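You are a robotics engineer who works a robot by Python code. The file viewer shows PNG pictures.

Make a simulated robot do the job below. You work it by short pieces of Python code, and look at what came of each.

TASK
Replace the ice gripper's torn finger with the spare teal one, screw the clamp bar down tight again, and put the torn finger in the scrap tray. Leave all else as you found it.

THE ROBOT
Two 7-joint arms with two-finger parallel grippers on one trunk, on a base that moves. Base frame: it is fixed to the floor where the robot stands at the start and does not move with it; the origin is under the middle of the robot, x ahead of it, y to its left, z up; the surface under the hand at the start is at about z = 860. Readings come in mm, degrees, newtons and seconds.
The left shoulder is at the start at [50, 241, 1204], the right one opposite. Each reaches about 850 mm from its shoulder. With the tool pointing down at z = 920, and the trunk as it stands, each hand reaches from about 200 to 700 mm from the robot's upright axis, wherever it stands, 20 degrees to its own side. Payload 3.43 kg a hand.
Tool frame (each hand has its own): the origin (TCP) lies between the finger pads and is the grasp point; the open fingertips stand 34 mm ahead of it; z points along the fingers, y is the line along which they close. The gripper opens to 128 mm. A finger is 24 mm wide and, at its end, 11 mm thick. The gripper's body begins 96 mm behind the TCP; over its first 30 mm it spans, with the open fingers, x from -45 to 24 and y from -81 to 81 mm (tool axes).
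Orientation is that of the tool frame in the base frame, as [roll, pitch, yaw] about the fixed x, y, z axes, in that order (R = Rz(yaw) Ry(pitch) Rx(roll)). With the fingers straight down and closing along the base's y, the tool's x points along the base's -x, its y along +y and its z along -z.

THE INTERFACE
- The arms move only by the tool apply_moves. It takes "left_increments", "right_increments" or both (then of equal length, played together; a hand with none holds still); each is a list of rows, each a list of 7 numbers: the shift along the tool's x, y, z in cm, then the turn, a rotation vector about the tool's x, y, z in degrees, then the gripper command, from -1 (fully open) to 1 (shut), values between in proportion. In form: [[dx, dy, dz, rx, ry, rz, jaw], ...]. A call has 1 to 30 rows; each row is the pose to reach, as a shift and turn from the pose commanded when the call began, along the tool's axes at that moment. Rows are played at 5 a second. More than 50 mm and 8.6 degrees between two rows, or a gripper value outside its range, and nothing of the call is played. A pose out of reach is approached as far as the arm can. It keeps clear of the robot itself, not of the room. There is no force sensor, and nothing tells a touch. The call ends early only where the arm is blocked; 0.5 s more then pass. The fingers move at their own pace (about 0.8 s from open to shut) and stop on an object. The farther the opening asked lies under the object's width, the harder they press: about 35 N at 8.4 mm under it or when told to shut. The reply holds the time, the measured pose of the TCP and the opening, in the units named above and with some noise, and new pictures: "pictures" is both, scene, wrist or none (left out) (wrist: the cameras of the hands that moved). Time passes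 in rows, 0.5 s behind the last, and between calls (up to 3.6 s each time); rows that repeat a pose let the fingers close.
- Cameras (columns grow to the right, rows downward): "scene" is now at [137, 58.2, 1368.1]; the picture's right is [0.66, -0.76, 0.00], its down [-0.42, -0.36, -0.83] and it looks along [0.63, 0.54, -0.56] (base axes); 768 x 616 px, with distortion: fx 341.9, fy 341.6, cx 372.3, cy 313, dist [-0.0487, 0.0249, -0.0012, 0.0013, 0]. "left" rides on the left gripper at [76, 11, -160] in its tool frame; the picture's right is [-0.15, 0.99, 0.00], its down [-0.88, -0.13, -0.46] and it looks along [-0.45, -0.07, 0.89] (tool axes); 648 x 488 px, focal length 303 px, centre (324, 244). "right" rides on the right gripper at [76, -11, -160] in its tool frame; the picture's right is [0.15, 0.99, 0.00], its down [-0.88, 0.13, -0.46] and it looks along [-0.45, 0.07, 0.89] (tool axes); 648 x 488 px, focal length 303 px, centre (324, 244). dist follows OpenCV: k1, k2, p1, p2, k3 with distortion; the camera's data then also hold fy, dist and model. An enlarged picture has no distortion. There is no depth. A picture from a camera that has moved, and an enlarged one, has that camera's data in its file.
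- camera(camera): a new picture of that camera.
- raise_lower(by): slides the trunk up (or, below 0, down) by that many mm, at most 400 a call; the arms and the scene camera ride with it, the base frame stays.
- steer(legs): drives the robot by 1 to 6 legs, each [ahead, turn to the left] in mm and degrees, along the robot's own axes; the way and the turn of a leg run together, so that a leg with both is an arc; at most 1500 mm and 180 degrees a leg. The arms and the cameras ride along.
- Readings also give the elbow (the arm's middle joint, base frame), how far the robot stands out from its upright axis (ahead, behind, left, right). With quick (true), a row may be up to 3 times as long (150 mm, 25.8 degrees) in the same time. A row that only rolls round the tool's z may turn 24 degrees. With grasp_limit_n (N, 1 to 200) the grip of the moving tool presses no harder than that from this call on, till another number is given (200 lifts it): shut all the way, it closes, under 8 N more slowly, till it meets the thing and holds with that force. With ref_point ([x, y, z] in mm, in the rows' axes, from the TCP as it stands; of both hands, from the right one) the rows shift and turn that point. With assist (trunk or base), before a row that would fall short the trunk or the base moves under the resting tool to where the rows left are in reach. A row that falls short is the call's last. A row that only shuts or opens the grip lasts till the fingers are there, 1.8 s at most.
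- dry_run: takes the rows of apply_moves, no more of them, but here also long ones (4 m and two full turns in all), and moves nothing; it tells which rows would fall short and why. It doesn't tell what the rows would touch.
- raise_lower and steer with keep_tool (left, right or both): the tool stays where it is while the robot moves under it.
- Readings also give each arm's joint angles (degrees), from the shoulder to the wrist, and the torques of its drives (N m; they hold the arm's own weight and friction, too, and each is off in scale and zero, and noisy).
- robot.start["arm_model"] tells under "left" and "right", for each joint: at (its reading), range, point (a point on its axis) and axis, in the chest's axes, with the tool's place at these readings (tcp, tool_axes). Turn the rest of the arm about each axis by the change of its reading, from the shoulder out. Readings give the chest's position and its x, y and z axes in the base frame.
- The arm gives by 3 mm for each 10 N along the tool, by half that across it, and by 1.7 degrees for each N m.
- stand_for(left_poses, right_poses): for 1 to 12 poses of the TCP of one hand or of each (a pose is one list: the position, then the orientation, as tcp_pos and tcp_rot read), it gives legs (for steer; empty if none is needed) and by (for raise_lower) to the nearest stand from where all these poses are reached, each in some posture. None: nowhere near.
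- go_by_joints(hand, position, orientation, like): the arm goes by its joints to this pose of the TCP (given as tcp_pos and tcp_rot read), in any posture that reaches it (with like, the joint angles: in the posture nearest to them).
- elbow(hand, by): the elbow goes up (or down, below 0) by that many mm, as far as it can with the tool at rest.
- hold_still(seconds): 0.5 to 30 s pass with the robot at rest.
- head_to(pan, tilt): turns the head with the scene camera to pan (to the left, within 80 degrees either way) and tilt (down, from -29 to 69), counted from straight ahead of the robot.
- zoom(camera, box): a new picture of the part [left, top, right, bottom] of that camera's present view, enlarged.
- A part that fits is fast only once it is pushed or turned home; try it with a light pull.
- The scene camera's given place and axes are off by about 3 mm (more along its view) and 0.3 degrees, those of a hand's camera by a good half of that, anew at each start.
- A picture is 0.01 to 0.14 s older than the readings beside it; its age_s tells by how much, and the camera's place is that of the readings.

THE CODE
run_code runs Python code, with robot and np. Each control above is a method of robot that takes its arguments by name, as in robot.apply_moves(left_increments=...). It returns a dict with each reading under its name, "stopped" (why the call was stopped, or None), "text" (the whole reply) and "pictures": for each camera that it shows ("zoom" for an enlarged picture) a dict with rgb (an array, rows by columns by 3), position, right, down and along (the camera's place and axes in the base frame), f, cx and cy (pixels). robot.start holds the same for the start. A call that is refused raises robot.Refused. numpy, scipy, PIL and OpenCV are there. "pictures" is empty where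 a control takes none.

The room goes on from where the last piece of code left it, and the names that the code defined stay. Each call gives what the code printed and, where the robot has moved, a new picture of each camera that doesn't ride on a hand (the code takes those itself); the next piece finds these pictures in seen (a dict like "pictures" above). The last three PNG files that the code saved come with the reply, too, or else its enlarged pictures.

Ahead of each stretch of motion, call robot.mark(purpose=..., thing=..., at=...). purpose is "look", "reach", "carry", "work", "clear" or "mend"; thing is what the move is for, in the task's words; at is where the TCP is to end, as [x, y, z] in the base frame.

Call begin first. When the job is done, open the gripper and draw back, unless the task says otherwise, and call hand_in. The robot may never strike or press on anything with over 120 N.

Request:
begin()

```text
The code runs in /workdir/runs/start0.
time_s: 0.0
left_tcp_pos: [207.9, 309.4, 1186.9]
left_tcp_rot: [-179.9, 0.0, 179.9]
left_finger_gap: 128.0
left_joint angles: [25.8, 117.2, 19.3, 133.2, -38.8, 102.2, -132.7]
left_joint torques: [2.15, 5.89, 3.24, -3.54, 0.0, -0.01, -0.01]
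left_elbow: [2.5, 512.4, 1344.1]
right_tcp_pos: [440.5, 3.8, 1165.1]
right_tcp_rot: [180.0, 0.0, 180.0]
right_finger_gap: 128.2
right_joint angles: [107.6, 7.9, -77.1, 77.6, 104.5, -108.2, 74.0]
right_joint torques: [14.99, 1.09, 5.78, -1.37, 0.03, 0.01, -0.03]
right_elbow: [344.8, -264.4, 1302.3]
trunk travel left (down, up): [-375.0, 26.0]
robot x, y, heading: [2.1, 0.1, 0.1]
stands out: [485.0, 280.0, 588.0, 329.0]
chest position: [0.0, -0.5, 1203.9]
chest axes: [[1.0, 0.0, 0.0], [0.0, 1.0, 0.0], [0.0, 0.0, 1.0]]
head pan, tilt: [40.9, 33.8]
at 0 s; pictures: scene
```

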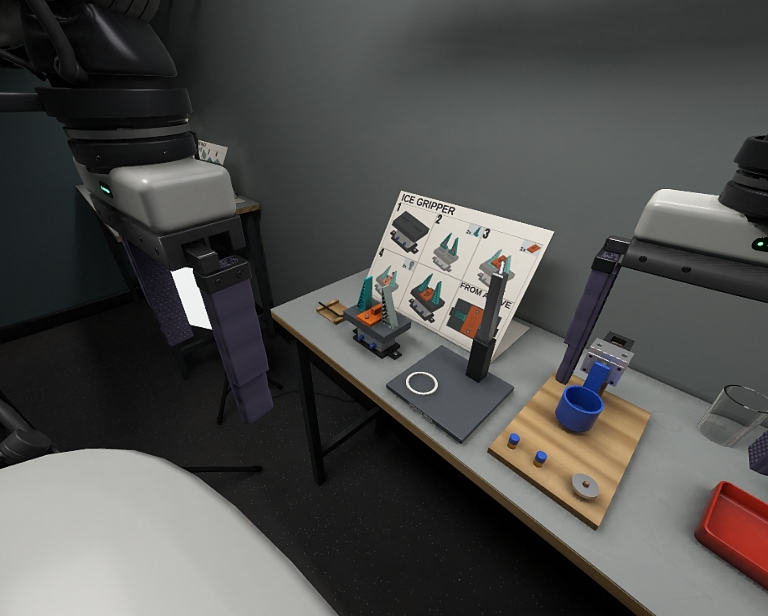

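```python
from PIL import Image
import json
def save(p,name):
    Image.fromarray(np.asarray(p['rgb']).astype(np.uint8)).save(name)
print({k:v for k,v in robot.start.items() if k not in('pictures','text')})
print({k:(v if k!='rgb' else v.shape) for k,v in robot.start['pictures']['scene'].items()})
z1=robot.zoom(camera='scene',box=[360,180,560,360]); save(z1['pictures']['zoom'],'a.png')
z2=robot.zoom(camera='scene',box=[305,260,425,370]); save(z2['pictures']['zoom'],'b.png')
print({k:(v if k!='rgb' else v.shape) for k,v in z2['pictures']['zoom'].items()})
```

```text
{'stopped': None, 'time_s': 0.0, 'left_tcp_pos': [207.9, 309.4, 1186.9], 'left_tcp_rot': [-179.9, 0.0, 179.9], 'left_finger_gap': 128.0, 'left_joint angles': [25.8, 117.2, 19.3, 133.2, -38.8, 102.2, -132.7], 'left_joint torques': [2.15, 5.89, 3.24, -3.54, 0.0, -0.01, -0.01], 'left_elbow': [2.5, 512.4, 1344.1], 'right_tcp_pos': [440.5, 3.8, 1165.1], 'right_tcp_rot': [180.0, 0.0, 180.0], 'right_finger_gap': 128.2, 'right_joint angles': [107.6, 7.9, -77.1, 77.6, 104.5, -108.2, 74.0], 'right_joint torques': [14.99, 1.09, 5.78, -1.37, 0.03, 0.01, -0.03], 'right_elbow': [344.8, -264.4, 1302.3], 'trunk travel left (down, up)': [-375.0, 26.0], 'robot x, y, heading': [2.1, 0.1, 0.1], 'stands out': [485.0, 280.0, 588.0, 329.0], 'chest position': [0.0, -0.5, 1203.9], 'chest axes': [[1.0, 0.0, 0.0], [0.0, 1.0, 0.0], [0.0, 0.0, 1.0]], 'head pan, tilt': [40.9, 33.8], 'arm_model': {'left': {'at': [25.75, 117.16, 19.34, 133.21, -38.78, 102.19, -132.68], 'range': [[-66.0, 170.0], [-23.0, 147.0], [-147.0, 147.0], [2.0, 144.0], [-164.0, 164.0], [-115.0, 115.0], [-172.0, 172.0]], 'point': [[50.0, 176.7, 0.0], [50.0, 241.1, 0.0], [31.6, 323.9, 38.2], [2.9, 513.9, 141.0], [73.5, 455.8, 176.4], [208.5, 309.0, 219.4], [208.5, 309.1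, 164.4]], 'axis': [[0.0, -1.0, 0.0], [0.9007, 0.0, 0.4345], [0.1984, -0.8897, -0.4112], [0.663, 0.4308, -0.6123], [-0.662, 0.7193, -0.2107], [0.7358, 0.6772, 0.0], [0.0003, -0.0002, 1.0]], 'slides': [False, False, False, False, False, False, False], 'tcp': [208.5, 309.1, -16.6], 'tool_axes': [[-1.0, 0.001, 0.0003], [0.001, 1.0, 0.0002], [-0.0003, 0.0002, -1.0]]}, 'right': {'at': [107.63, 7.88, -77.11, 77.59, 104.54, -108.16, 74.04], 'range': [[-66.0, 170.0], [-23.0, 147.0], [-147.0, 147.0], [2.0, 144.0], [-164.0, 164.0], [-115.0, 115.0], [-172.0, 172.0]], 'point': [[50.0, -176.8, 0.0], [50.0, -241.2, 0.0], [137.8, -253.9, 27.9], [343.9, -264.4, 98.0], [387.1, -183.5, 132.7], [440.4, 2.9, 196.3], [440.4, 2.9, 141.3]], 'axis': [[0.0, -1.0, 0.0], [0.3028, 0.0, -0.953], [0.944, -0.1371, 0.3], [-0.3243, -0.221, 0.9198], [0.2614, 0.9135, 0.3117], [0.9614, -0.2751, 0.0], [0.0, 0.0, -1.0]], 'slides': [False, False, False, False, False, False, False], 'tcp': [440.4, 2.9, -39.7], 'tool_axes': [[-1.0, 0.0001, 0.0], [0.0001, 1.0, 0.0], [0.0, 0.0, -1.0]]}}}
{'position': array([ 137. ,   58.2, 1368.1]), 'right': array([ 0.6553, -0.7554,  0.    ]), 'down': array([-0.4201, -0.3645, -0.831 ]), 'along': array([ 0.6277,  0.5446, -0.5562]), 'f': 341.9, 'cx': 372.3, 'cy': 313.0, 'fy': 341.6, 'dist': array([-0.0487,  0.0249, -0.0012,  0.0013,  0.    ]), 'model': 'radial', 'age_s': 0.043, 'rgb': (616, 768, 3)}
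{'position': array([ 137. ,   58.2, 1368.1]), 'right': array([ 0.6553, -0.7554,  0.    ]), 'down': array([-0.4201, -0.3645, -0.831 ]), 'along': array([ 0.6277,  0.5446, -0.5562]), 'f': 1899.8, 'cx': 425.1, 'cy': 295.7, 'age_s': 0.043, 'rgb': (614, 768, 3)}
at 0 s; pictures: a.png, b.png
```

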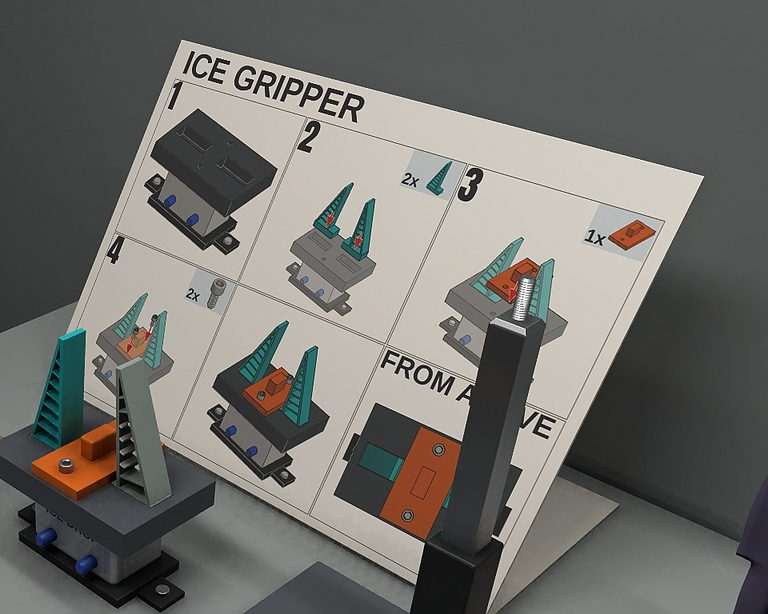

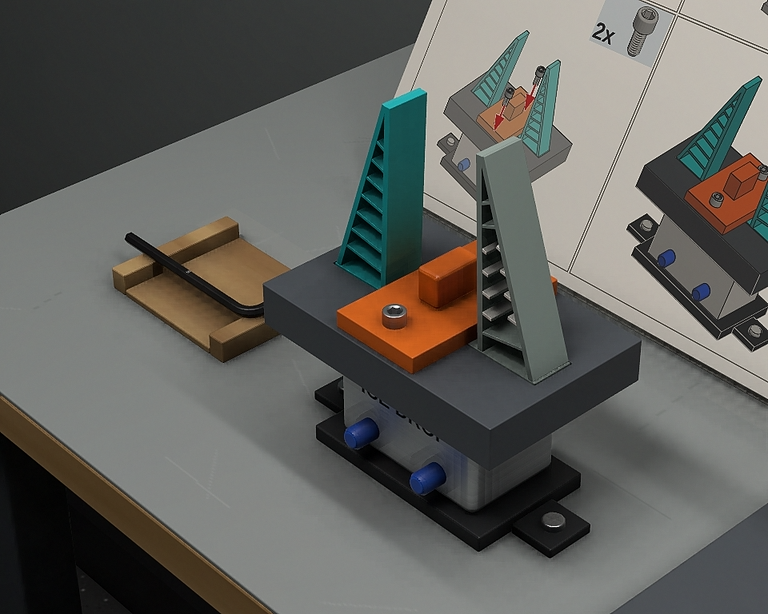

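```python
z1=robot.zoom(camera='scene',box=[380,185,470,275]); save(z1['pictures']['zoom'],'a.png')
z2=robot.zoom(camera='scene',box=[400,260,510,360]); save(z2['pictures']['zoom'],'b.png')
z3=robot.zoom(camera='scene',box=[470,320,768,616]); save(z3['pictures']['zoom'],'c.png')
```

```text
at 0 s; pictures: a.png, b.png, c.png
```

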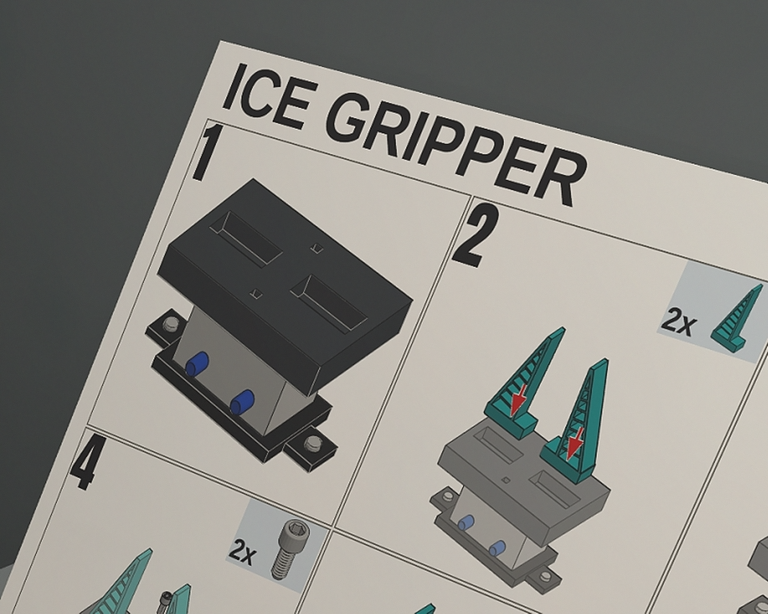

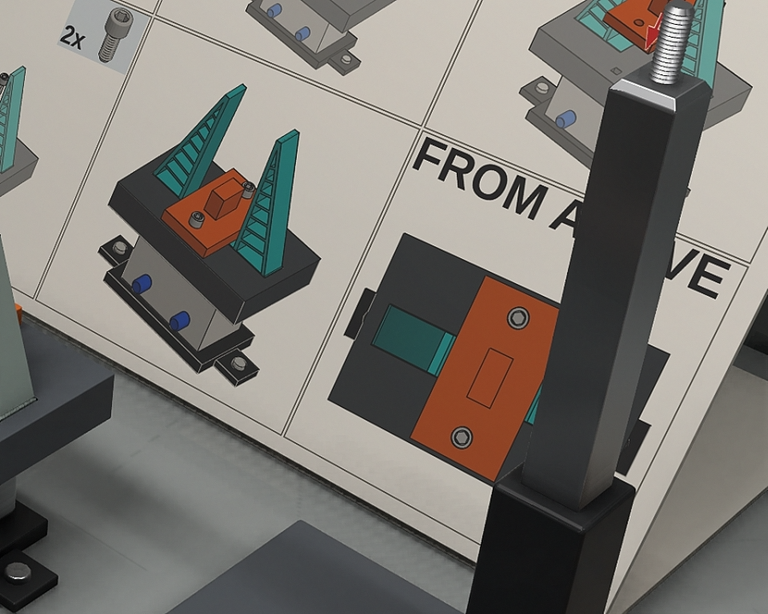

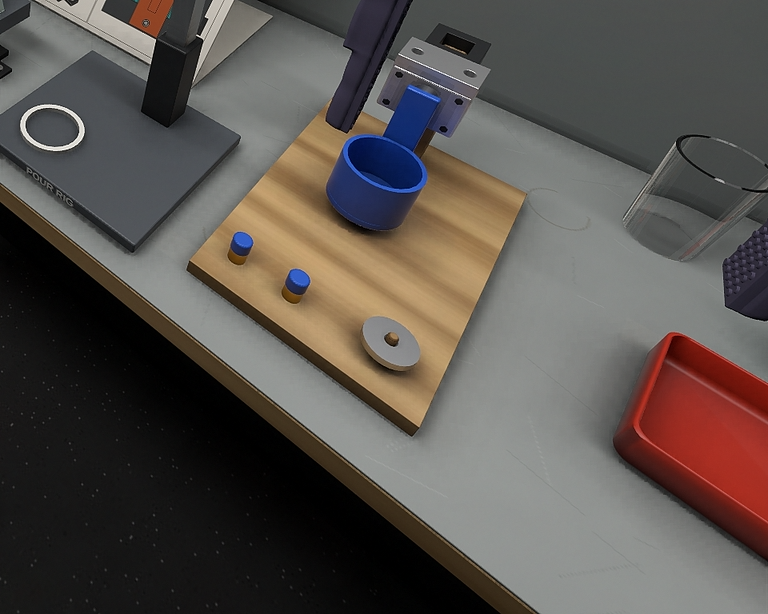

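```python
z1=robot.zoom(camera='scene',box=[160,120,290,240]); save(z1['pictures']['zoom'],'a.png')
z2=robot.zoom(camera='scene',box=[460,215,550,295]); save(z2['pictures']['zoom'],'b.png')
z3=robot.zoom(camera='scene',box=[345,270,415,335]); save(z3['pictures']['zoom'],'c.png')
```

```text
at 0 s; pictures: a.png, b.png, c.png
```

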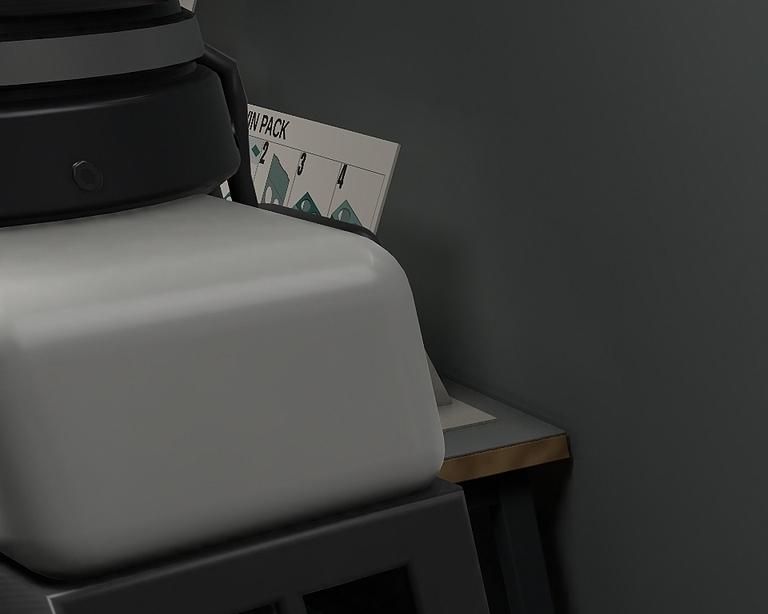

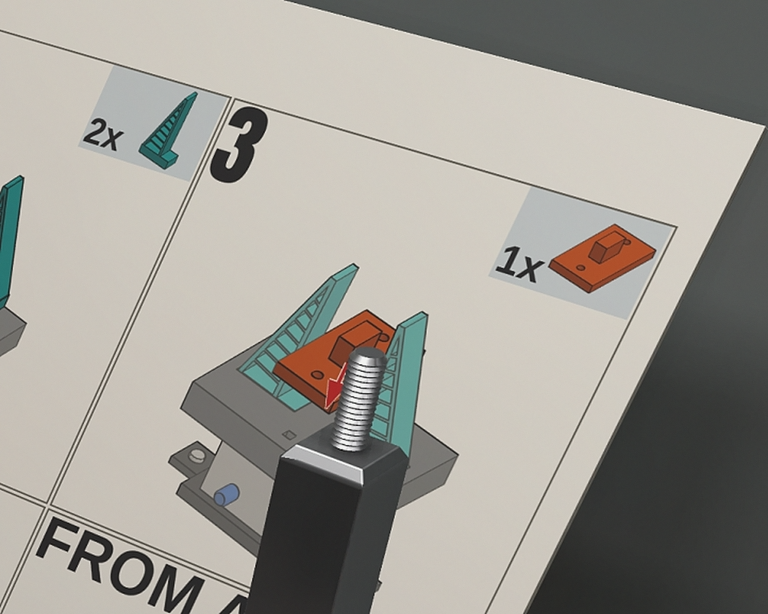

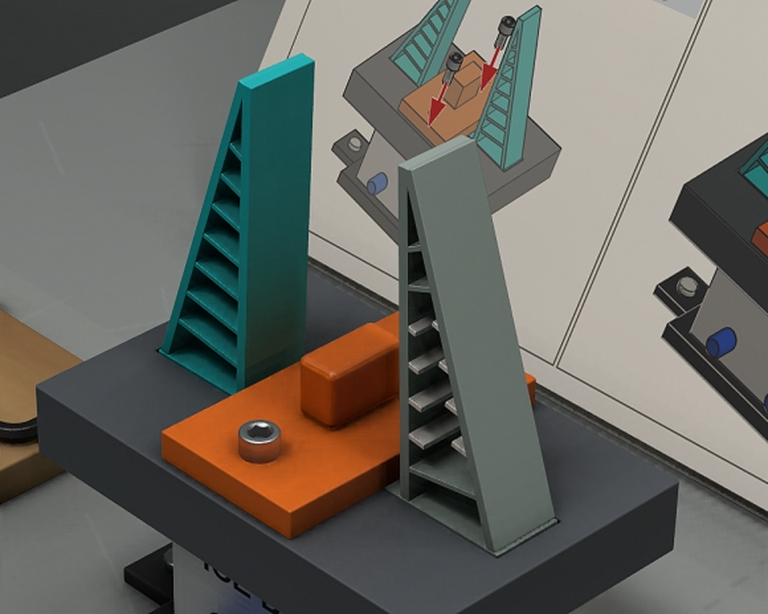

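```python
robot.mark(purpose='look',thing='spare teal finger and scrap tray',at=[440.5,3.8,1165.1])
r=robot.head_to(pan=-25,tilt=38); print(r['text'])
S1=r['pictures']['scene']
```

```text
time_s: 1.8
left_tcp_pos: [207.9, 309.4, 1186.9]
left_tcp_rot: [-179.9, 0.0, 179.9]
left_finger_gap: 128.0
left_joint angles: [25.8, 117.2, 19.3, 133.2, -38.8, 102.2, -132.7]
left_joint torques: [2.02, 6.05, 3.25, -3.49, 0.03, 0.0, -0.02]
left_elbow: [2.5, 512.4, 1344.1]
right_tcp_pos: [440.5, 3.8, 1165.1]
right_tcp_rot: [180.0, 0.0, 180.0]
right_finger_gap: 128.2
right_joint angles: [107.6, 7.9, -77.1, 77.6, 104.5, -108.2, 74.0]
right_joint torques: [14.76, 1.07, 5.57, -1.17, 0.0, 0.02, -0.01]
right_elbow: [344.8, -264.4, 1302.3]
trunk travel left (down, up): [-375.0, 26.0]
robot x, y, heading: [2.1, 0.1, 0.1]
stands out: [485.0, 280.0, 588.0, 329.0]
chest position: [0.0, -0.5, 1204.0]
chest axes: [[1.0, 0.0, 0.0], [0.0, 1.0, 0.0], [0.0, 0.0, 1.0]]
head pan, tilt: [-25.0, 38.1]
at 2 s; pictures: scene
```

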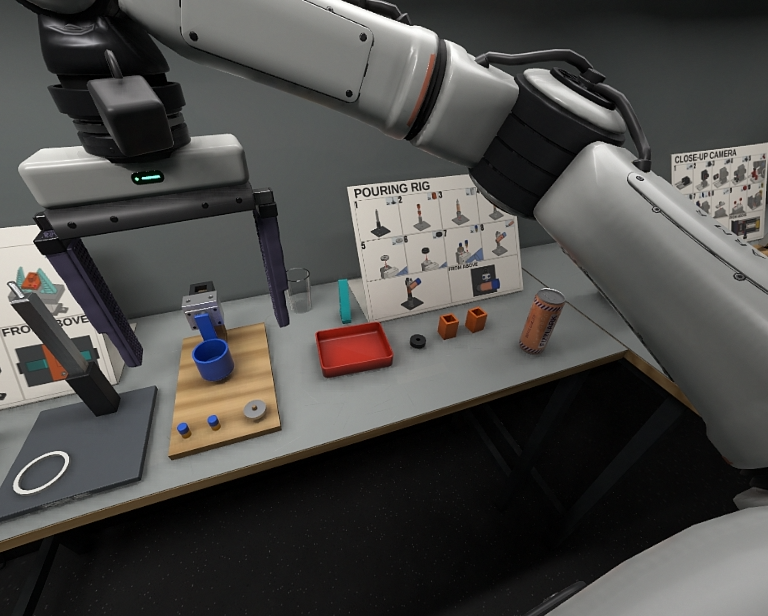

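```python
z1=robot.zoom(camera='scene',box=[280,255,420,385]); save(z1['pictures']['zoom'],'a.png')
z2=robot.zoom(camera='scene',box=[315,270,380,330]); save(z2['pictures']['zoom'],'b.png')
z3=robot.zoom(camera='scene',box=[340,170,600,380]); save(z3['pictures']['zoom'],'c.png')
ZT1=z1['pictures']['zoom'];ZF1=z2['pictures']['zoom']
print({k:(v if k!='rgb' else v.shape) for k,v in S1.items()})
print({k:(v if k!='rgb' else v.shape) for k,v in ZF1.items()})
```

```text
{'position': array([ 148.2,  -36.4, 1361.6]), 'right': array([-0.4224, -0.9064,  0.    ]), 'down': array([-0.5587,  0.2604, -0.7874]), 'along': array([ 0.7138, -0.3326, -0.6164]), 'f': 341.9, 'cx': 372.3, 'cy': 313.0, 'fy': 341.6, 'dist': array([-0.0487,  0.0249, -0.0012,  0.0013,  0.    ]), 'model': 'radial', 'age_s': 0.045, 'rgb': (616, 768, 3)}
{'position': array([ 148.2,  -36.4, 1361.6]), 'right': array([-0.4224, -0.9064,  0.    ]), 'down': array([-0.5587,  0.2604, -0.7874]), 'along': array([ 0.7138, -0.3326, -0.6164]), 'f': 3488.6, 'cx': 637.8, 'cy': 439.9, 'age_s': 0.045, 'rgb': (614, 768, 3)}
at 2 s; pictures: a.png, b.png, c.png
```

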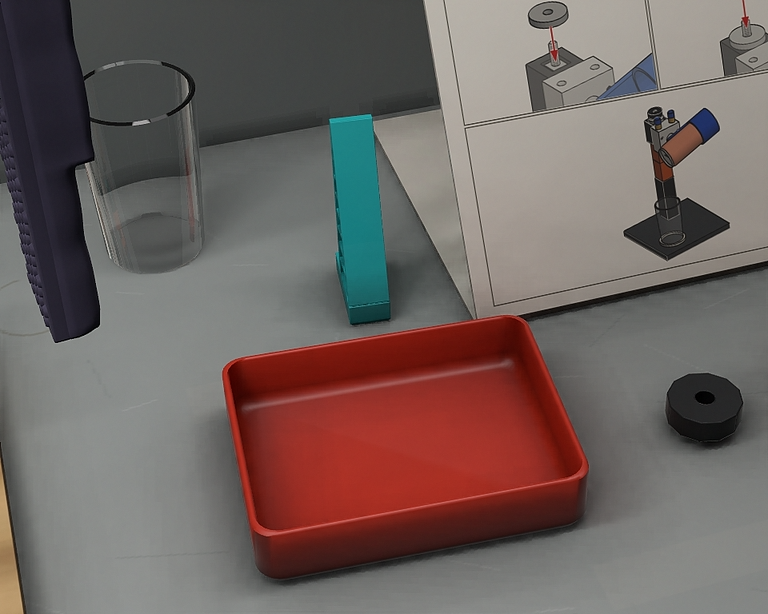

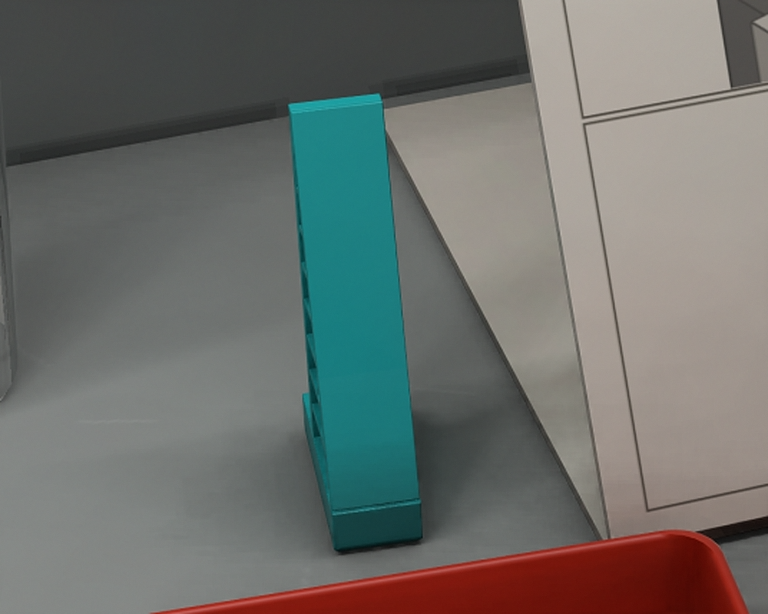

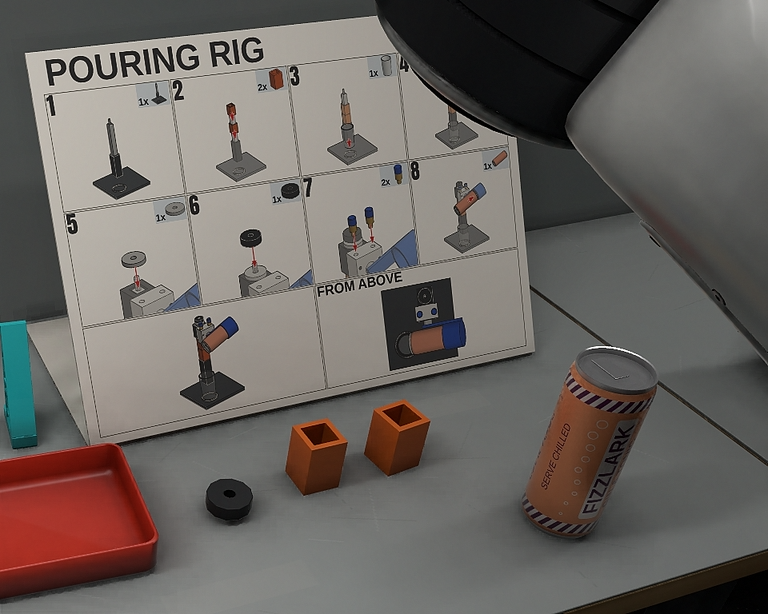

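```python
import cv2
from scipy.spatial.transform import Rotation as Rot
np.set_printoptions(precision=2,suppress=True,linewidth=150)
def ray(p,u,v):
    if p.get('dist') is not None and np.any(np.asarray(p['dist'])!=0):
        K=np.array([[p['f'],0,p['cx']],[0,p.get('fy',p['f']),p['cy']],[0,0,1.]])
        x,y=cv2.undistortPoints(np.array([[[u,v]]],float),K,np.asarray(p['dist'],float))[0,0]
    else:
        x=(u-p['cx'])/p['f']; y=(v-p['cy'])/p.get('fy',p['f'])
    d=np.asarray(p['along'])+x*np.asarray(p['right'])+y*np.asarray(p['down'])
    return np.asarray(p['position'],float),d/np.linalg.norm(d)
def onz(p,u,v,z):
    o,d=ray(p,u,v); return o+d*(z-o[2])/d[2]
def proj(p,X):
    X=np.atleast_2d(np.asarray(X,float))-np.asarray(p['position'])
    c=np.stack([X@np.asarray(p['right']),X@np.asarray(p['down']),X@np.asarray(p['along'])],1)
    if p.get('dist') is not None and np.any(np.asarray(p['dist'])!=0):
        K=np.array([[p['f'],0,p['cx']],[0,p.get('fy',p['f']),p['cy']],[0,0,1.]])
        return cv2.projectPoints(c,np.zeros(3),np.zeros(3),K,np.asarray(p['dist'],float))[0][:,0]
    return np.stack([p['f']*c[:,0]/c[:,2]+p['cx'],p.get('fy',p['f'])*c[:,1]/c[:,2]+p['cy']],1)
def tri(obs):
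    A=np.zeros((3,3));b=np.zeros(3);rs=[]
    for p,u,v in obs:
        o,d=ray(p,u,v);M=np.eye(3)-np.outer(d,d);A+=M;b+=M@o;rs.append((o,M))
    X=np.linalg.solve(A,b)
    return X,np.array([np.linalg.norm(M@(X-o)) for o,M in rs])
def info(p): return {k:(v if k!='rgb' else v.shape) for k,v in p.items()}
S0=robot.start['pictures']['scene']
ZB={k:S0[k] for k in('position','right','down','along')}; ZB.update(f=1899.8,cx=425.1,cy=295.7)
T=860
print('table corner',onz(S0,272,310,T),'front edge',onz(S0,640,612,T),onz(S1,0,545,T),onz(S1,627,350,T))
print('back edge',onz(S0,372,268,T),onz(S0,700,402,T),onz(S1,310,284,T))
print('ice base corners',[onz(ZB,*q,T) for q in [(316,441),(478,550),(580,487),(550,557),(590,533)]])
print('key rest',[onz(ZB,*q,T) for q in [(114,286),(222,362),(239,236)]])
print('card bottom',onz(S0,352,305,T),onz(S0,492,362,T))
print('pour rig base',[onz(S0,*q,T) for q in [(387,389),(461,444),(513,391)]])
print('board',[onz(S0,*q,T) for q in [(488,451),(597,529),(649,416)]])
print('tray',[onz(ZT1,*q,T) for q in [(262,578),(582,522)]],[onz(ZT1,*q,T+28) for q in [(224,364),(524,316),(588,470),(256,536)]])
print('spare',[onz(ZF1,*q,T) for q in [(334,551),(423,540)]])
print('glass',onz(ZT1,155,240,T),'card2',onz(ZT1,478,318,T),onz(S1,523,291,T))
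```

```text
table corner [542.52 771.39 860.  ] front edge [439.72 -91.42 860.  ] [491.81 331.58 860.  ] [ 384.48 -742.5   860.  ]
back edge [913.3  733.08 860.  ] [ 891.71 -132.43  860.  ] [ 913.66 -209.1   860.  ]
ice base corners [array([594.42, 517.39, 860.  ]), array([585.93, 419.63, 860.  ]), array([644.27, 412.59, 860.  ]), array([601.53, 395.27, 860.  ]), array([623.63, 391.93, 860.  ])]
key rest [array([618.02, 675.11, 860.  ]), array([608.45, 590.12, 860.  ]), array([689.79, 662.12, 860.  ])]
card bottom [703.68 624.3  860.  ] [736.33 228.02 860.  ]
pour rig base [array([522.12, 353.28, 860.  ]), array([505.19, 177.19, 860.  ]), array([682.34, 158.05, 860.  ])]
board [array([522.49, 135.87, 860.  ]), array([506.08, -34.23, 860.  ]), array([786.39, -61.79, 860.  ])]
tray [array([ 585.6 , -137.64,  860.  ]), array([ 557.9 , -270.35,  860.  ])] [array([ 687.34, -156.68,  888.  ]), array([ 661.01, -292.82,  888.  ]), array([ 559.85, -273.05,  888.  ]), array([ 582.89, -136.81,  888.  ])]
spare [array([ 721.2 , -228.27,  860.  ]), array([ 716.35, -247.81,  860.  ])]
glass [ 828.38 -160.95  860.  ] card2 [ 699.46 -286.89  860.  ] [ 647.09 -703.18  860.  ]
at 2 s; pictures: none, as the robot has not moved
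```

```python
L0=robot.camera(camera='left')['pictures']['left'];R0=robot.camera(camera='right')['pictures']['right']
save(L0,'a.png');save(R0,'b.png');print(info(L0));print(info(R0))
```

```text
{'position': array([ 132.6,  321.4, 1346.9]), 'right': array([0.15, 0.99, 0.  ]), 'down': array([ 0.88, -0.13,  0.45]), 'along': array([ 0.45, -0.07, -0.89]), 'f': 302.9, 'cx': 324.0, 'cy': 244.0, 'age_s': 0.048, 'rgb': (488, 648, 3)}
{'position': array([ 365.6,   -7.8, 1323.7]), 'right': array([-0.15,  0.99, -0.  ]), 'down': array([0.88, 0.13, 0.46]), 'along': array([ 0.45,  0.07, -0.89]), 'f': 302.9, 'cx': 324.0, 'cy': 244.0, 'age_s': 0.046, 'rgb': (488, 648, 3)}
at 2 s; pictures: a.png, b.png
```

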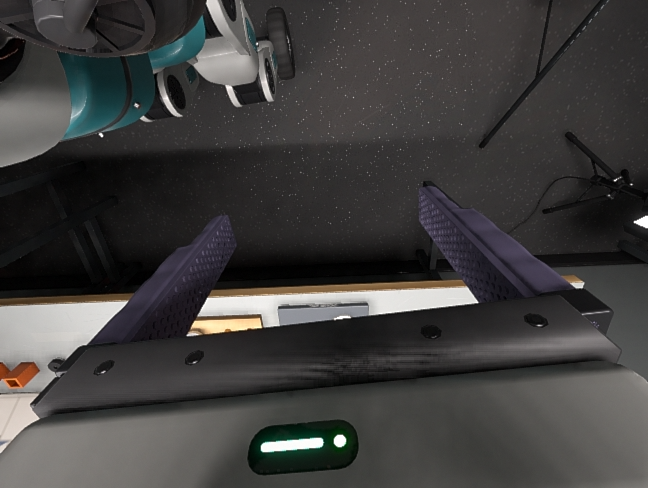

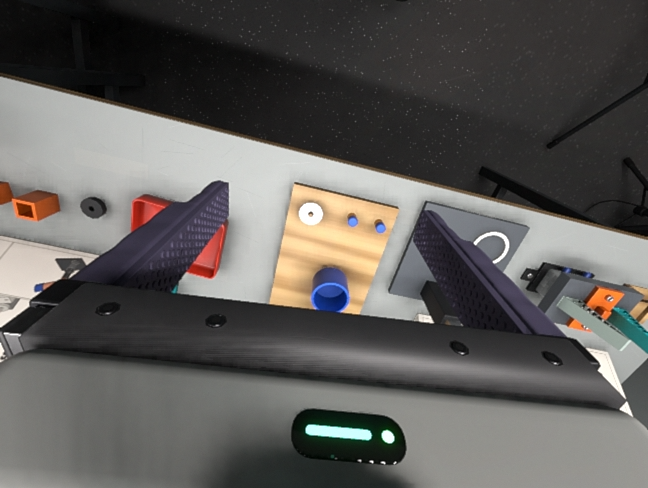

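```python
print('wheel',onz(L0,293,75,60),onz(L0,283,10,60),onz(L0,272,100,200),onz(L0,232,105,200))
print('teal',[onz(L0,100,135,z) for z in (500,700,900)],'grey',[onz(L0,10,165,z) for z in (900,1000,1100,1200)])
print('table edge R0',[onz(R0,*q,T) for q in [(0,76),(300,153),(647,237)]])
print('table edge L0',[onz(L0,*q,T) for q in [(0,301),(300,288),(582,277)]])
print('leg foot',onz(S0,319,483,0),onz(R0,482,170,0),onz(L0,482,146,0),onz(L0,105,285,0))
z=robot.zoom(camera='right',box=[520,245,648,365]);ZR0=z['pictures']['zoom'];save(ZR0,'a.png');print(info(ZR0))
z=robot.zoom(camera='left',box=[0,0,330,200]);save(z['pictures']['zoom'],'b.png')
```

```text
wheel [ 69.23 216.92  60.  ] [-126.64  220.56   60.  ] [138.98 142.83 200.  ] [133.97   3.16 200.  ]
teal [array([ 152.32, -279.8 ,  500.  ]), array([ 147.66, -137.82,  700.  ]), array([143.01,   4.15, 900.  ])] grey [array([ 162.75, -145.5 ,  900.  ]), array([ 156.  ,  -41.02, 1000.  ]), array([ 149.25,   63.45, 1100.  ]), array([ 142.51,  167.93, 1200.  ])]
table edge R0 [array([ 414.36, -440.85,  860.  ]), array([455.09, -31.47, 860.  ]), array([506.34, 566.3 , 860.  ])]
table edge L0 [array([ 409.48, -371.36,  860.  ]), array([467.06, 225.39, 860.  ]), array([521.87, 764.05, 860.  ])]
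leg foot [574.37 731.67   0.  ] [575.92 717.68   0.  ] [446.62 962.52   0.  ] [ 884.03 -973.38    0.  ]
{'position': array([ 365.6,   -7.8, 1323.7]), 'right': array([-0.15,  0.99, -0.  ]), 'down': array([0.88, 0.13, 0.46]), 'along': array([ 0.45,  0.07, -0.89]), 'f': 1232.0, 'cx': -669.6, 'cy': -4.1, 'age_s': 0.046, 'rgb': (488, 648, 3)}
at 2 s; pictures: a.png, b.png
```

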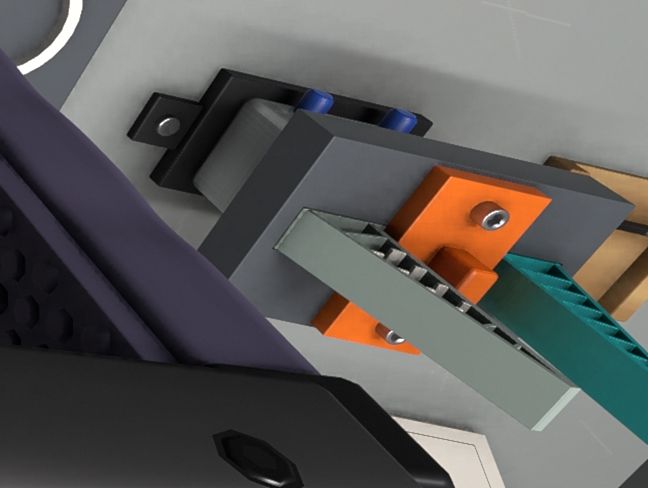

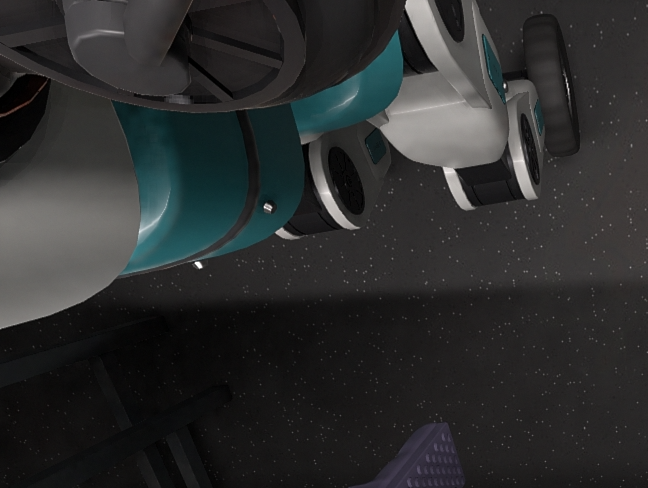

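```python
pts={'near screw top':[(394,311),(495,217)],
'plate near right top':[(490,430),(334,137)],
'plate near right bot':[(490,470),(299,110)],
'plate near left top':[(263,285),(635,205)],
'bar near right top':[(414,357),(449,174)],
'bar near left top':[(337,310),(552,201)],
'torn foot near right':[(533,384),(308,208)],
'torn foot far right':[(571,364),(276,247)],
'torn tip near in':[(476,151),(580,390)],
'torn tip far out':[(523,141),(531,430)],
'base near right bot':[(478,550),(221,68)],
'ear bolt':[(553,519),(168,126)]}
for k,(a,b) in pts.items():
    print(k,*tri([(ZB,*a),(ZR0,*b)]))
AM=robot.start['arm_model']
def fk(hand,q,allp=False):
    m=AM[hand];R=np.eye(3);t=np.zeros(3);P=[];A=[]
    for i in range(7):
        a=np.array(m['axis'][i]);a=a/np.linalg.norm(a);p=np.array(m['point'][i])
        P.append(R@p+t);A.append(R@a)
        Ri=Rot.from_rotvec(a*np.radians(q[i]-m['at'][i])).as_matrix()
        t=R@(p-Ri@p)+t;R=R@Ri
    X=R@np.array(m['tcp'])+t;Rt=R@np.array(m['tool_axes']).T
    return (X,Rt,np.array(P),np.array(A)) if allp else (X,Rt)
for h in('left','right'):
    X,Rt,P,A=fk(h,np.zeros(7),True);print(h,X,'\n',Rt,'\n',P,'\n',A)
```

```text
near screw top [578.74 456.36 959.95] [2.72 2.72]
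plate near right top [562.18 395.41 944.54] [2.01 2.01]
plate near right bot [561.78 394.64 926.75] [1.94 1.94]
plate near left top [573.49 522.33 946.18] [2.41 2.41]
bar near right top [566.25 435.23 954.99] [2.88 2.88]
bar near left top [572.14 480.18 953.71] [2.27 2.27]
torn foot near right [592.3  399.59 946.63] [1.76 1.76]
torn foot far right [611.1  396.22 947.13] [1.76 1.76]
torn tip near in [ 597.11  432.77 1030.65] [2.45 2.45]
torn tip far out [ 614.35  425.2  1031.23] [1.57 1.57]
base near right bot [575.77 410.41 868.71] [2.65 2.65]
ear bolt [603.21 394.89 875.74] [2.52 2.52]
left [  50.08  241.07 -846.04] 
 [[-1.  0. -0.]
 [ 0.  1.  0.]
 [ 0.  0. -1.]] 
 [[  50.    176.7     0.  ]
 [  50.    241.1     0.  ]
 [  50.03  241.03  -93.02]
 [  70.02  241.16 -310.03]
 [  50.02  241.06 -406.02]
 [  50.    241.15 -610.04]
 [  50.05  241.08 -665.04]] 
 [[ 0. -1.  0.]
 [ 1.  0.  0.]
 [-0. -0.  1.]
 [-0. -1. -0.]
 [ 0. -0.  1.]
 [-0. -1. -0.]
 [ 0. -0.  1.]]
right [  49.93 -241.05 -846.08] 
 [[-1. -0. -0.]
 [-0.  1.  0.]
 [ 0.  0. -1.]] 
 [[  50.   -176.8     0.  ]
 [  50.   -241.2     0.  ]
 [  50.   -241.15  -93.  ]
 [  69.93 -241.09 -310.03]
 [  49.99 -241.11 -406.04]
 [  49.97 -241.06 -610.08]
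 [  49.96 -241.06 -665.08]] 
 [[ 0. -1.  0.]
 [-1.  0.  0.]
 [ 0. -0. -1.]
 [-0. -1. -0.]
 [-0.  0. -1.]
 [ 0. -1. -0.]
 [-0.  0. -1.]]
at 2 s; pictures: none, as the robot has not moved
```

```python
def plane(p,a,b):
    o,d1=ray(p,*a);o,d2=ray(p,*b);n=np.cross(d1,d2);n/=np.linalg.norm(n);return n,n@o
n1,c1=plane(R0,(549,147),(647,76));n2,c2=plane(L0,(482,146),(604,0))
for z in(0,100,200,300,400):
    print(z,np.linalg.solve(np.array([n1,n2,[0,0,1]]),[c1,c2,z]))
print('foot',tri([(R0,549,147),(L0,482,146),(S0,262,468)]))
print('2nd stand',onz(L0,570,134,0),onz(L0,545,210,0),onz(L0,635,190,100))
print('post top',tri([(S0,504,263),(S1,12,284)]),'post base',onz(S0,477,380,872))
print('card top right',tri([(S0,555,232),(S1,75,216)]))
z=robot.zoom(camera='left',box=[400,0,648,280]);save(z['pictures']['zoom'],'b.png')
```

```text
0 [579.34 848.45   0.  ]
100 [784.76 604.26 100.  ]
200 [990.17 360.08 200.  ]
300 [1195.58  115.9   300.  ]
400 [1400.99 -128.28  400.  ]
foot (array([444.6 , 950.82,  20.  ]), array([5.85, 3.41, 6.96]))
2nd stand [ 451.32 1325.72    0.  ] [ 789.18 1283.2     0.  ] [ 703.25 1573.81  100.  ]
post top (array([ 661.  ,  227.62, 1128.87]), array([1.66, 1.66])) post base [651.15 223.58 872.  ]
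card top right (array([ 970.52,  228.86, 1100.12]), array([6.75, 6.75]))
at 2 s; pictures: b.png
```

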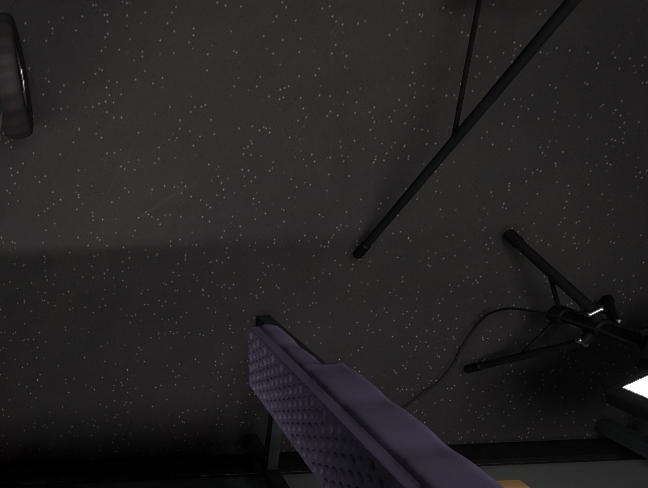

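```python
robot.mark(purpose='look',thing='room on the way to the ice gripper',at=[440.5,3.8,1165.1])
r=robot.head_to(pan=72,tilt=30); S2=r['pictures']['scene'];print(info(S2))
```

```text
{'position': array([  98. ,   86.1, 1374.1]), 'right': array([ 0.95, -0.31,  0.  ]), 'down': array([-0.15, -0.48, -0.87]), 'along': array([ 0.27,  0.82, -0.5 ]), 'f': 341.9, 'cx': 372.3, 'cy': 313.0, 'fy': 341.6, 'dist': array([-0.05,  0.02, -0.  ,  0.  ,  0.  ]), 'model': 'radial', 'age_s': 0.042, 'rgb': (616, 768, 3)}
at 4 s; pictures: scene
```

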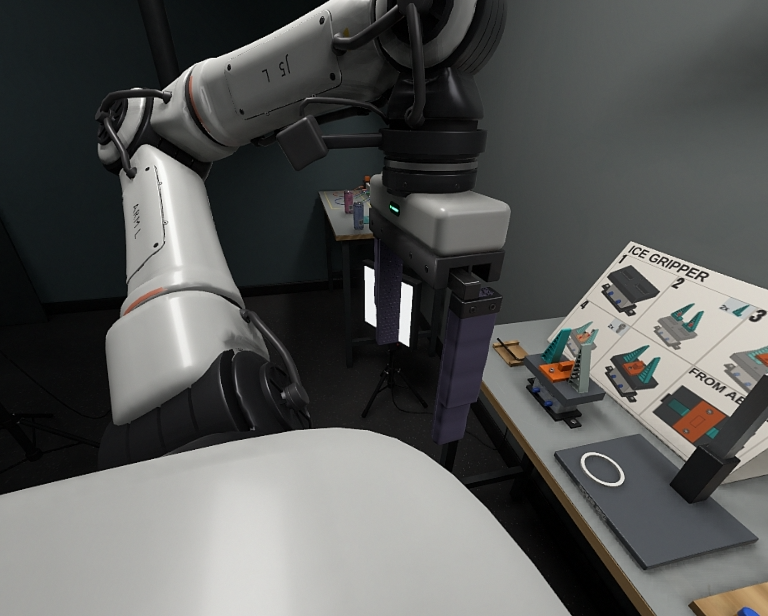

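```python
o,d=ray(S2,155,5);o2,d2=ray(S2,168,75);print(d,d2,np.degrees(np.arctan2(d[1],d[0])),np.degrees(np.arctan2(d2[1],d2[0])))
# pole: bearing line meets the plane of the leg seen in L0
for s in range(800,1700,100):
    P=o+d*s/np.hypot(d[0],d[1]); z=(c2-n2[0]*P[0]-n2[1]*P[1])/n2[2]; print(s,P[:2],'hub z',round(z), proj(L0,[P[0],P[1],200]))
print('card top left',tri([(S0,401,191),(S2,629,241)]))
from scipy.optimize import least_squares
LIM=np.array(AM['left']['range'])
def Rz(a): return Rot.from_euler('z',a,degrees=True).as_matrix()
def Rv(v): return Rot.from_rotvec(np.radians(v)).as_matrix()
def rpy(R): return Rot.from_matrix(R).as_euler('xyz',degrees=True)
def Rm(e): return Rot.from_euler('xyz',e,degrees=True).as_matrix()
def ik(hand,X,R,stand,q0,w=0.02,qc=None):
    Rc=Rz(stand[2]);C=np.array([stand[0],stand[1],stand[3]])
    Xl=Rc.T@(np.asarray(X)-C);Rl=Rc.T@R
    qc=q0 if qc is None else qc
    def f(q):
        x,r=fk(hand,q);return np.r_[x-Xl,np.degrees(Rot.from_matrix(r@Rl.T).as_rotvec())*3,w*(q-qc)]
    s=least_squares(f,np.clip(q0,LIM[:,0]+3.1,LIM[:,1]-3.1),bounds=(LIM[:,0]+3,LIM[:,1]-3))
    return s.x,np.linalg.norm(s.fun[:6])
def down(camdir,tiltaxis=None,tilt=0):
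    # tool pointing down, tool x (camera side) towards azimuth camdir
    x=np.array([np.cos(np.radians(camdir)),np.sin(np.radians(camdir)),0]);z=np.array([0,0,-1.]);R=np.stack([x,np.cross(z,x),z],1)
    return R@Rv([0,tilt,0])   # tilt<0: fingers point away from the camera side (body leans to the camera side)
qL=np.array(robot.start['left_joint angles']);qR=np.array(robot.start['right_joint angles'])
for st in [(230,380,20,1204),(200,400,15,1204),(230,380,10,1204)]:
    print(st)
    for nm,h,X,R in [('scr1','left',[588,465,1050],down(180)),('scr2','left',[642,460,1050],down(180)),
        ('key','right',[640,645,905],down(-95)),('key t','right',[640,645,905],down(-95,tilt=-15)),('bar','right',[615,463,985],down(175)),('fing','right',[612,430,1000],down(-95,tilt=-25)),
        ('spare','right',[735,-243,930],down(166,tilt=-25)),('tray','right',[620,-215,930],down(166,tilt=-25))]:
        q,e=ik(h,X,R,st,qL if h=='left' else qR);print('  ',nm,q.round(0),round(e,1))
```

```text
[-0.14  0.97  0.2 ] [-0.15  0.98  0.09] 98.17208234939322 98.65841945356019
800 [-15.72 877.98] hub z 712 [[497.74   4.7 ]]
900 [-29.93 976.96] hub z 584 [[532.26  -7.24]]
1000 [ -44.15 1075.95] hub z 456 [[567.77 -19.52]]
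1100 [ -58.36 1174.93] hub z 328 [[604.32 -32.16]]
1200 [ -72.58 1273.91] hub z 199 [[641.95 -45.18]]
1300 [ -86.79 1372.9 ] hub z 71 [[680.72 -58.59]]
1400 [-101.01 1471.88] hub z -57 [[720.67 -72.4 ]]
1500 [-115.22 1570.87] hub z -185 [[761.85 -86.65]]
1600 [-129.43 1669.85] hub z -314 [[ 804.34 -101.34]]
card top left (array([ 998.44,  690.62, 1099.91]), array([1.47, 1.47]))
(230, 380, 20, 1204)
   scr1 [ -63.  144.   76.  124.  -72.   56. -116.] 96.6
   scr2 [ -63.  144.   73.  119.  -73.   51. -121.] 118.6
   key [ 85. -11. -95.  57.  88. -84.   4.] 0.0
   key t [ 83.   2. -94.  77.  81. -69.  12.] 0.0
   bar [ 90.  24. -87. 109.  91. -93. 109.] 0.0
   fing [ 84.  50. -82. 130.  83. -71.  16.] 0.0
   spare [  98.  115. -104.   83.   86.  -57.    3.] 0.0
   tray [  99.  138. -102.  105.   81.  -62.    3.] 0.0
(200, 400, 15, 1204)
   scr1 [ -63.  144.   75.  121.  -72.   56. -114.] 96.9
   scr2 [ -63.  144.   72.  116.  -73.   51. -119.] 118.1
   key [ 84. -16. -95.  48.  88. -84.  -6.] 0.0
   key t [ 83.  -2. -93.  70.  84. -70.   2.] 0.0
   bar [ 91.  22. -88. 102.  91. -93. 100.] 0.0
   fing [ 83.  47. -80. 122.  86. -72.   5.] 0.0
   spare [  93.  100. -103.   71.   93.  -54.   -0.] 0.0
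   tray [  97.  123. -103.   98.   83.  -59.    5.] 0.0
(230, 380, 10, 1204)
   scr1 [ -63.  144.   77.  122.  -71.   67. -108.] 57.2
   scr2 [ -63.  144.   74.  116.  -72.   62. -114.] 74.3
   key [ 81. -20. -90.  52.  81. -83.  -2.] 16.7
   key t [ 83. -12. -94.  64.  84. -69.   2.] 0.0
   bar [ 91.  12. -88.  98.  91. -92. 102.] 0.0
   fing [ 84.  36. -81. 121.  84. -72.  10.] 0.0
   spare [  90.   98. -101.   81.   89.  -54.    7.] 0.0
   tray [  95.  121. -103.  105.   81.  -57.   11.] 0.0
at 4 s; pictures: none, as the robot has not moved
```

```python
robot.mark(purpose='reach',thing='ice gripper (drive to the stand for the job)',at=[617,520,1165])
r=robot.steer(legs=[[0,62.4],[428,0],[0,-44.5]]);print(r['text'])
r=robot.head_to(pan=0,tilt=50);S3=r['pictures']['scene'];print(info(S3));print(r['text'])
```

```text
time_s: 11.4
left_tcp_pos: [294.6, 744.6, 1186.7]
left_tcp_rot: [-180.0, 0.0, -161.2]
left_finger_gap: 128.0
left_joint angles: [25.7, 117.2, 19.4, 133.2, -38.7, 102.2, -132.6]
left_joint torques: [2.42, 5.74, 3.58, -3.22, 0.03, 0.0, 0.03]
left_elbow: [33.3, 876.3, 1343.7]
right_tcp_pos: [612.2, 531.3, 1163.9]
right_tcp_rot: [180.0, 0.0, -161.1]
right_finger_gap: 128.2
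right_joint angles: [107.6, 7.8, -77.0, 77.5, 104.5, -108.2, 74.1]
right_joint torques: [14.89, 0.71, 5.14, -1.53, -0.02, -0.06, -0.06]
right_elbow: [608.2, 247.1, 1302.4]
trunk travel left (down, up): [-375.0, 26.0]
robot x, y, heading: [197.6, 382.8, 18.7]
stands out: [485.0, 280.0, 588.0, 328.0]
chest position: [196.7, 384.0, 1203.5]
chest axes: [[0.9458, 0.3248, 0.0001], [-0.3248, 0.9458, -0.0002], [-0.0001, 0.0001, 1.0]]
head pan, tilt: [72.0, 30.0]
{'position': array([ 336.2,  432.1, 1344.4]), 'right': array([ 0.32, -0.95,  0.  ]), 'down': array([-0.73, -0.25, -0.64]), 'along': array([ 0.61,  0.21, -0.77]), 'f': 341.9, 'cx': 372.3, 'cy': 313.0, 'fy': 341.6, 'dist': array([-0.05,  0.02, -0.  ,  0.  ,  0.  ]), 'model': 'radial', 'age_s': 0.033, 'rgb': (616, 768, 3)}
time_s: 13.3
left_tcp_pos: [294.9, 744.4, 1186.7]
left_tcp_rot: [-180.0, 0.0, -161.2]
left_finger_gap: 128.0
left_joint angles: [25.7, 117.1, 19.4, 133.3, -38.8, 102.2, -132.6]
left_joint torques: [2.23, 6.16, 3.3, -3.54, 0.02, 0.01, -0.01]
left_elbow: [33.3, 876.3, 1343.7]
right_tcp_pos: [612.4, 530.9, 1163.8]
right_tcp_rot: [180.0, 0.0, -161.1]
right_finger_gap: 128.2
right_joint angles: [107.6, 7.8, -77.0, 77.6, 104.5, -108.2, 74.1]
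right_joint torques: [15.19, 1.08, 5.38, -1.44, 0.04, 0.04, 0.0]
right_elbow: [609.3, 246.2, 1302.5]
trunk travel left (down, up): [-375.0, 26.0]
robot x, y, heading: [197.7, 382.7, 18.6]
stands out: [485.0, 280.0, 588.0, 328.0]
chest position: [196.9, 383.8, 1203.6]
chest axes: [[0.9459, 0.3244, 0.0], [-0.3244, 0.9459, 0.0], [0.0, 0.0, 1.0]]
head pan, tilt: [0.0, 50.1]
at 13 s; pictures: scene
```

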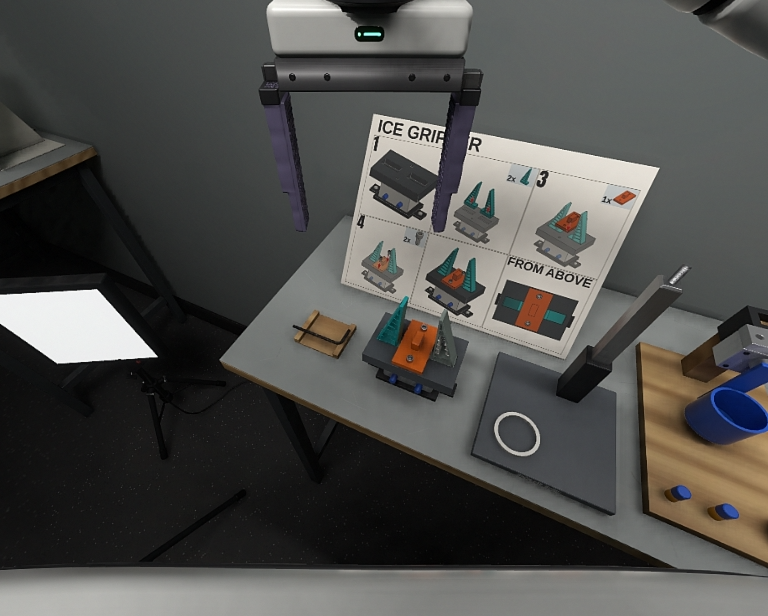

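```python
def zm(cam,box,name=None):
    p=robot.zoom(camera=cam,box=[int(round(b)) for b in box])['pictures']['zoom']
    if name: save(p,name)
    return p
ZK3=zm('scene',[283,300,368,368],'a.png')
ZI3=zm('scene',[350,290,490,402],'b.png')
R3=robot.camera(camera='right')['pictures']['right'];save(R3,'c.png')
```

```text
at 13 s; pictures: a.png, b.png, c.png
```

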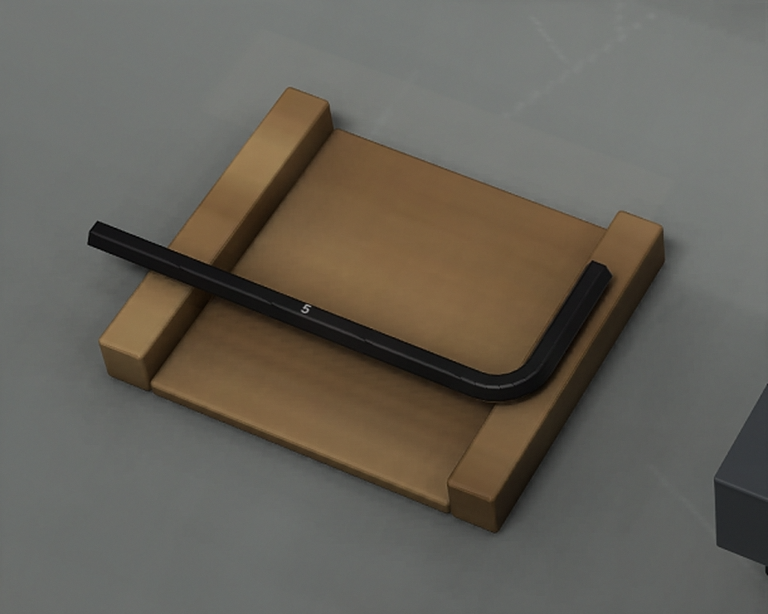

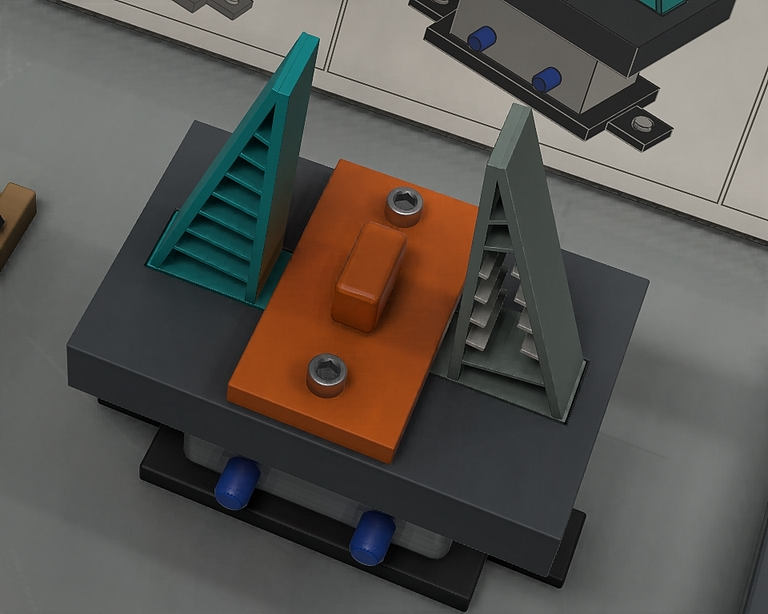

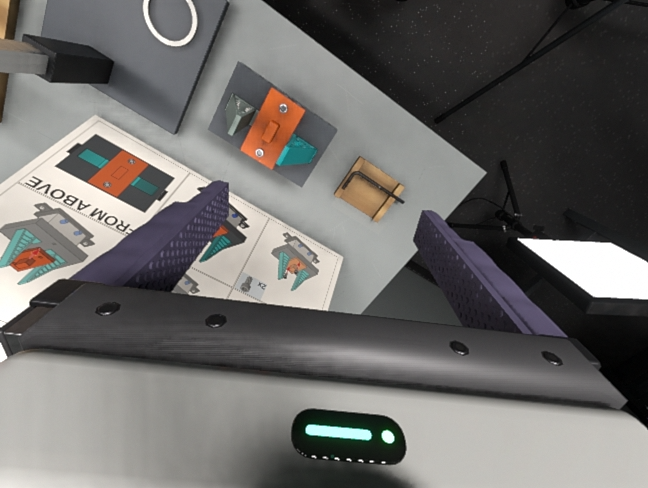

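```python
ZKR=zm('right',[318,148,426,229],'a.png')
ZIR=zm('right',[185,55,361,188],'b.png')
ZSR=zm('right',[218,90,326,171],'c.png')
print(info(ZKR),info(ZIR),info(ZSR),info(ZK3),info(ZI3),sep='\n')
```

```text
{'position': array([ 544.8,  495.8, 1323.3]), 'right': array([-0.46,  0.89,  0.  ]), 'down': array([0.79, 0.41, 0.46]), 'along': array([ 0.4 ,  0.21, -0.89]), 'f': 1817.6, 'cx': 36.0, 'cy': 577.0, 'age_s': 0.034, 'rgb': (488, 648, 3)}
{'position': array([ 544.8,  495.8, 1323.3]), 'right': array([-0.46,  0.89,  0.  ]), 'down': array([0.79, 0.41, 0.46]), 'along': array([ 0.4 ,  0.21, -0.89]), 'f': 1111.5, 'cx': 511.1, 'cy': 693.5, 'age_s': 0.034, 'rgb': (488, 648, 3)}
{'position': array([ 544.8,  495.8, 1323.3]), 'right': array([-0.46,  0.89,  0.  ]), 'down': array([0.79, 0.41, 0.46]), 'along': array([ 0.4 ,  0.21, -0.89]), 'f': 1817.6, 'cx': 636.0, 'cy': 925.0, 'age_s': 0.034, 'rgb': (488, 648, 3)}
{'position': array([ 336.2,  432.1, 1344.4]), 'right': array([ 0.32, -0.95,  0.  ]), 'down': array([-0.73, -0.25, -0.64]), 'along': array([ 0.61,  0.21, -0.77]), 'f': 3068.1, 'cx': 806.4, 'cy': 117.0, 'age_s': 0.033, 'rgb': (614, 768, 3)}
{'position': array([ 336.2,  432.1, 1344.4]), 'right': array([ 0.32, -0.95,  0.  ]), 'down': array([-0.73, -0.25, -0.64]), 'along': array([ 0.61,  0.21, -0.77]), 'f': 1860.1, 'cx': 122.3, 'cy': 125.4, 'age_s': 0.033, 'rgb': (614, 768, 3)}
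at 13 s; pictures: a.png, b.png, c.png
```

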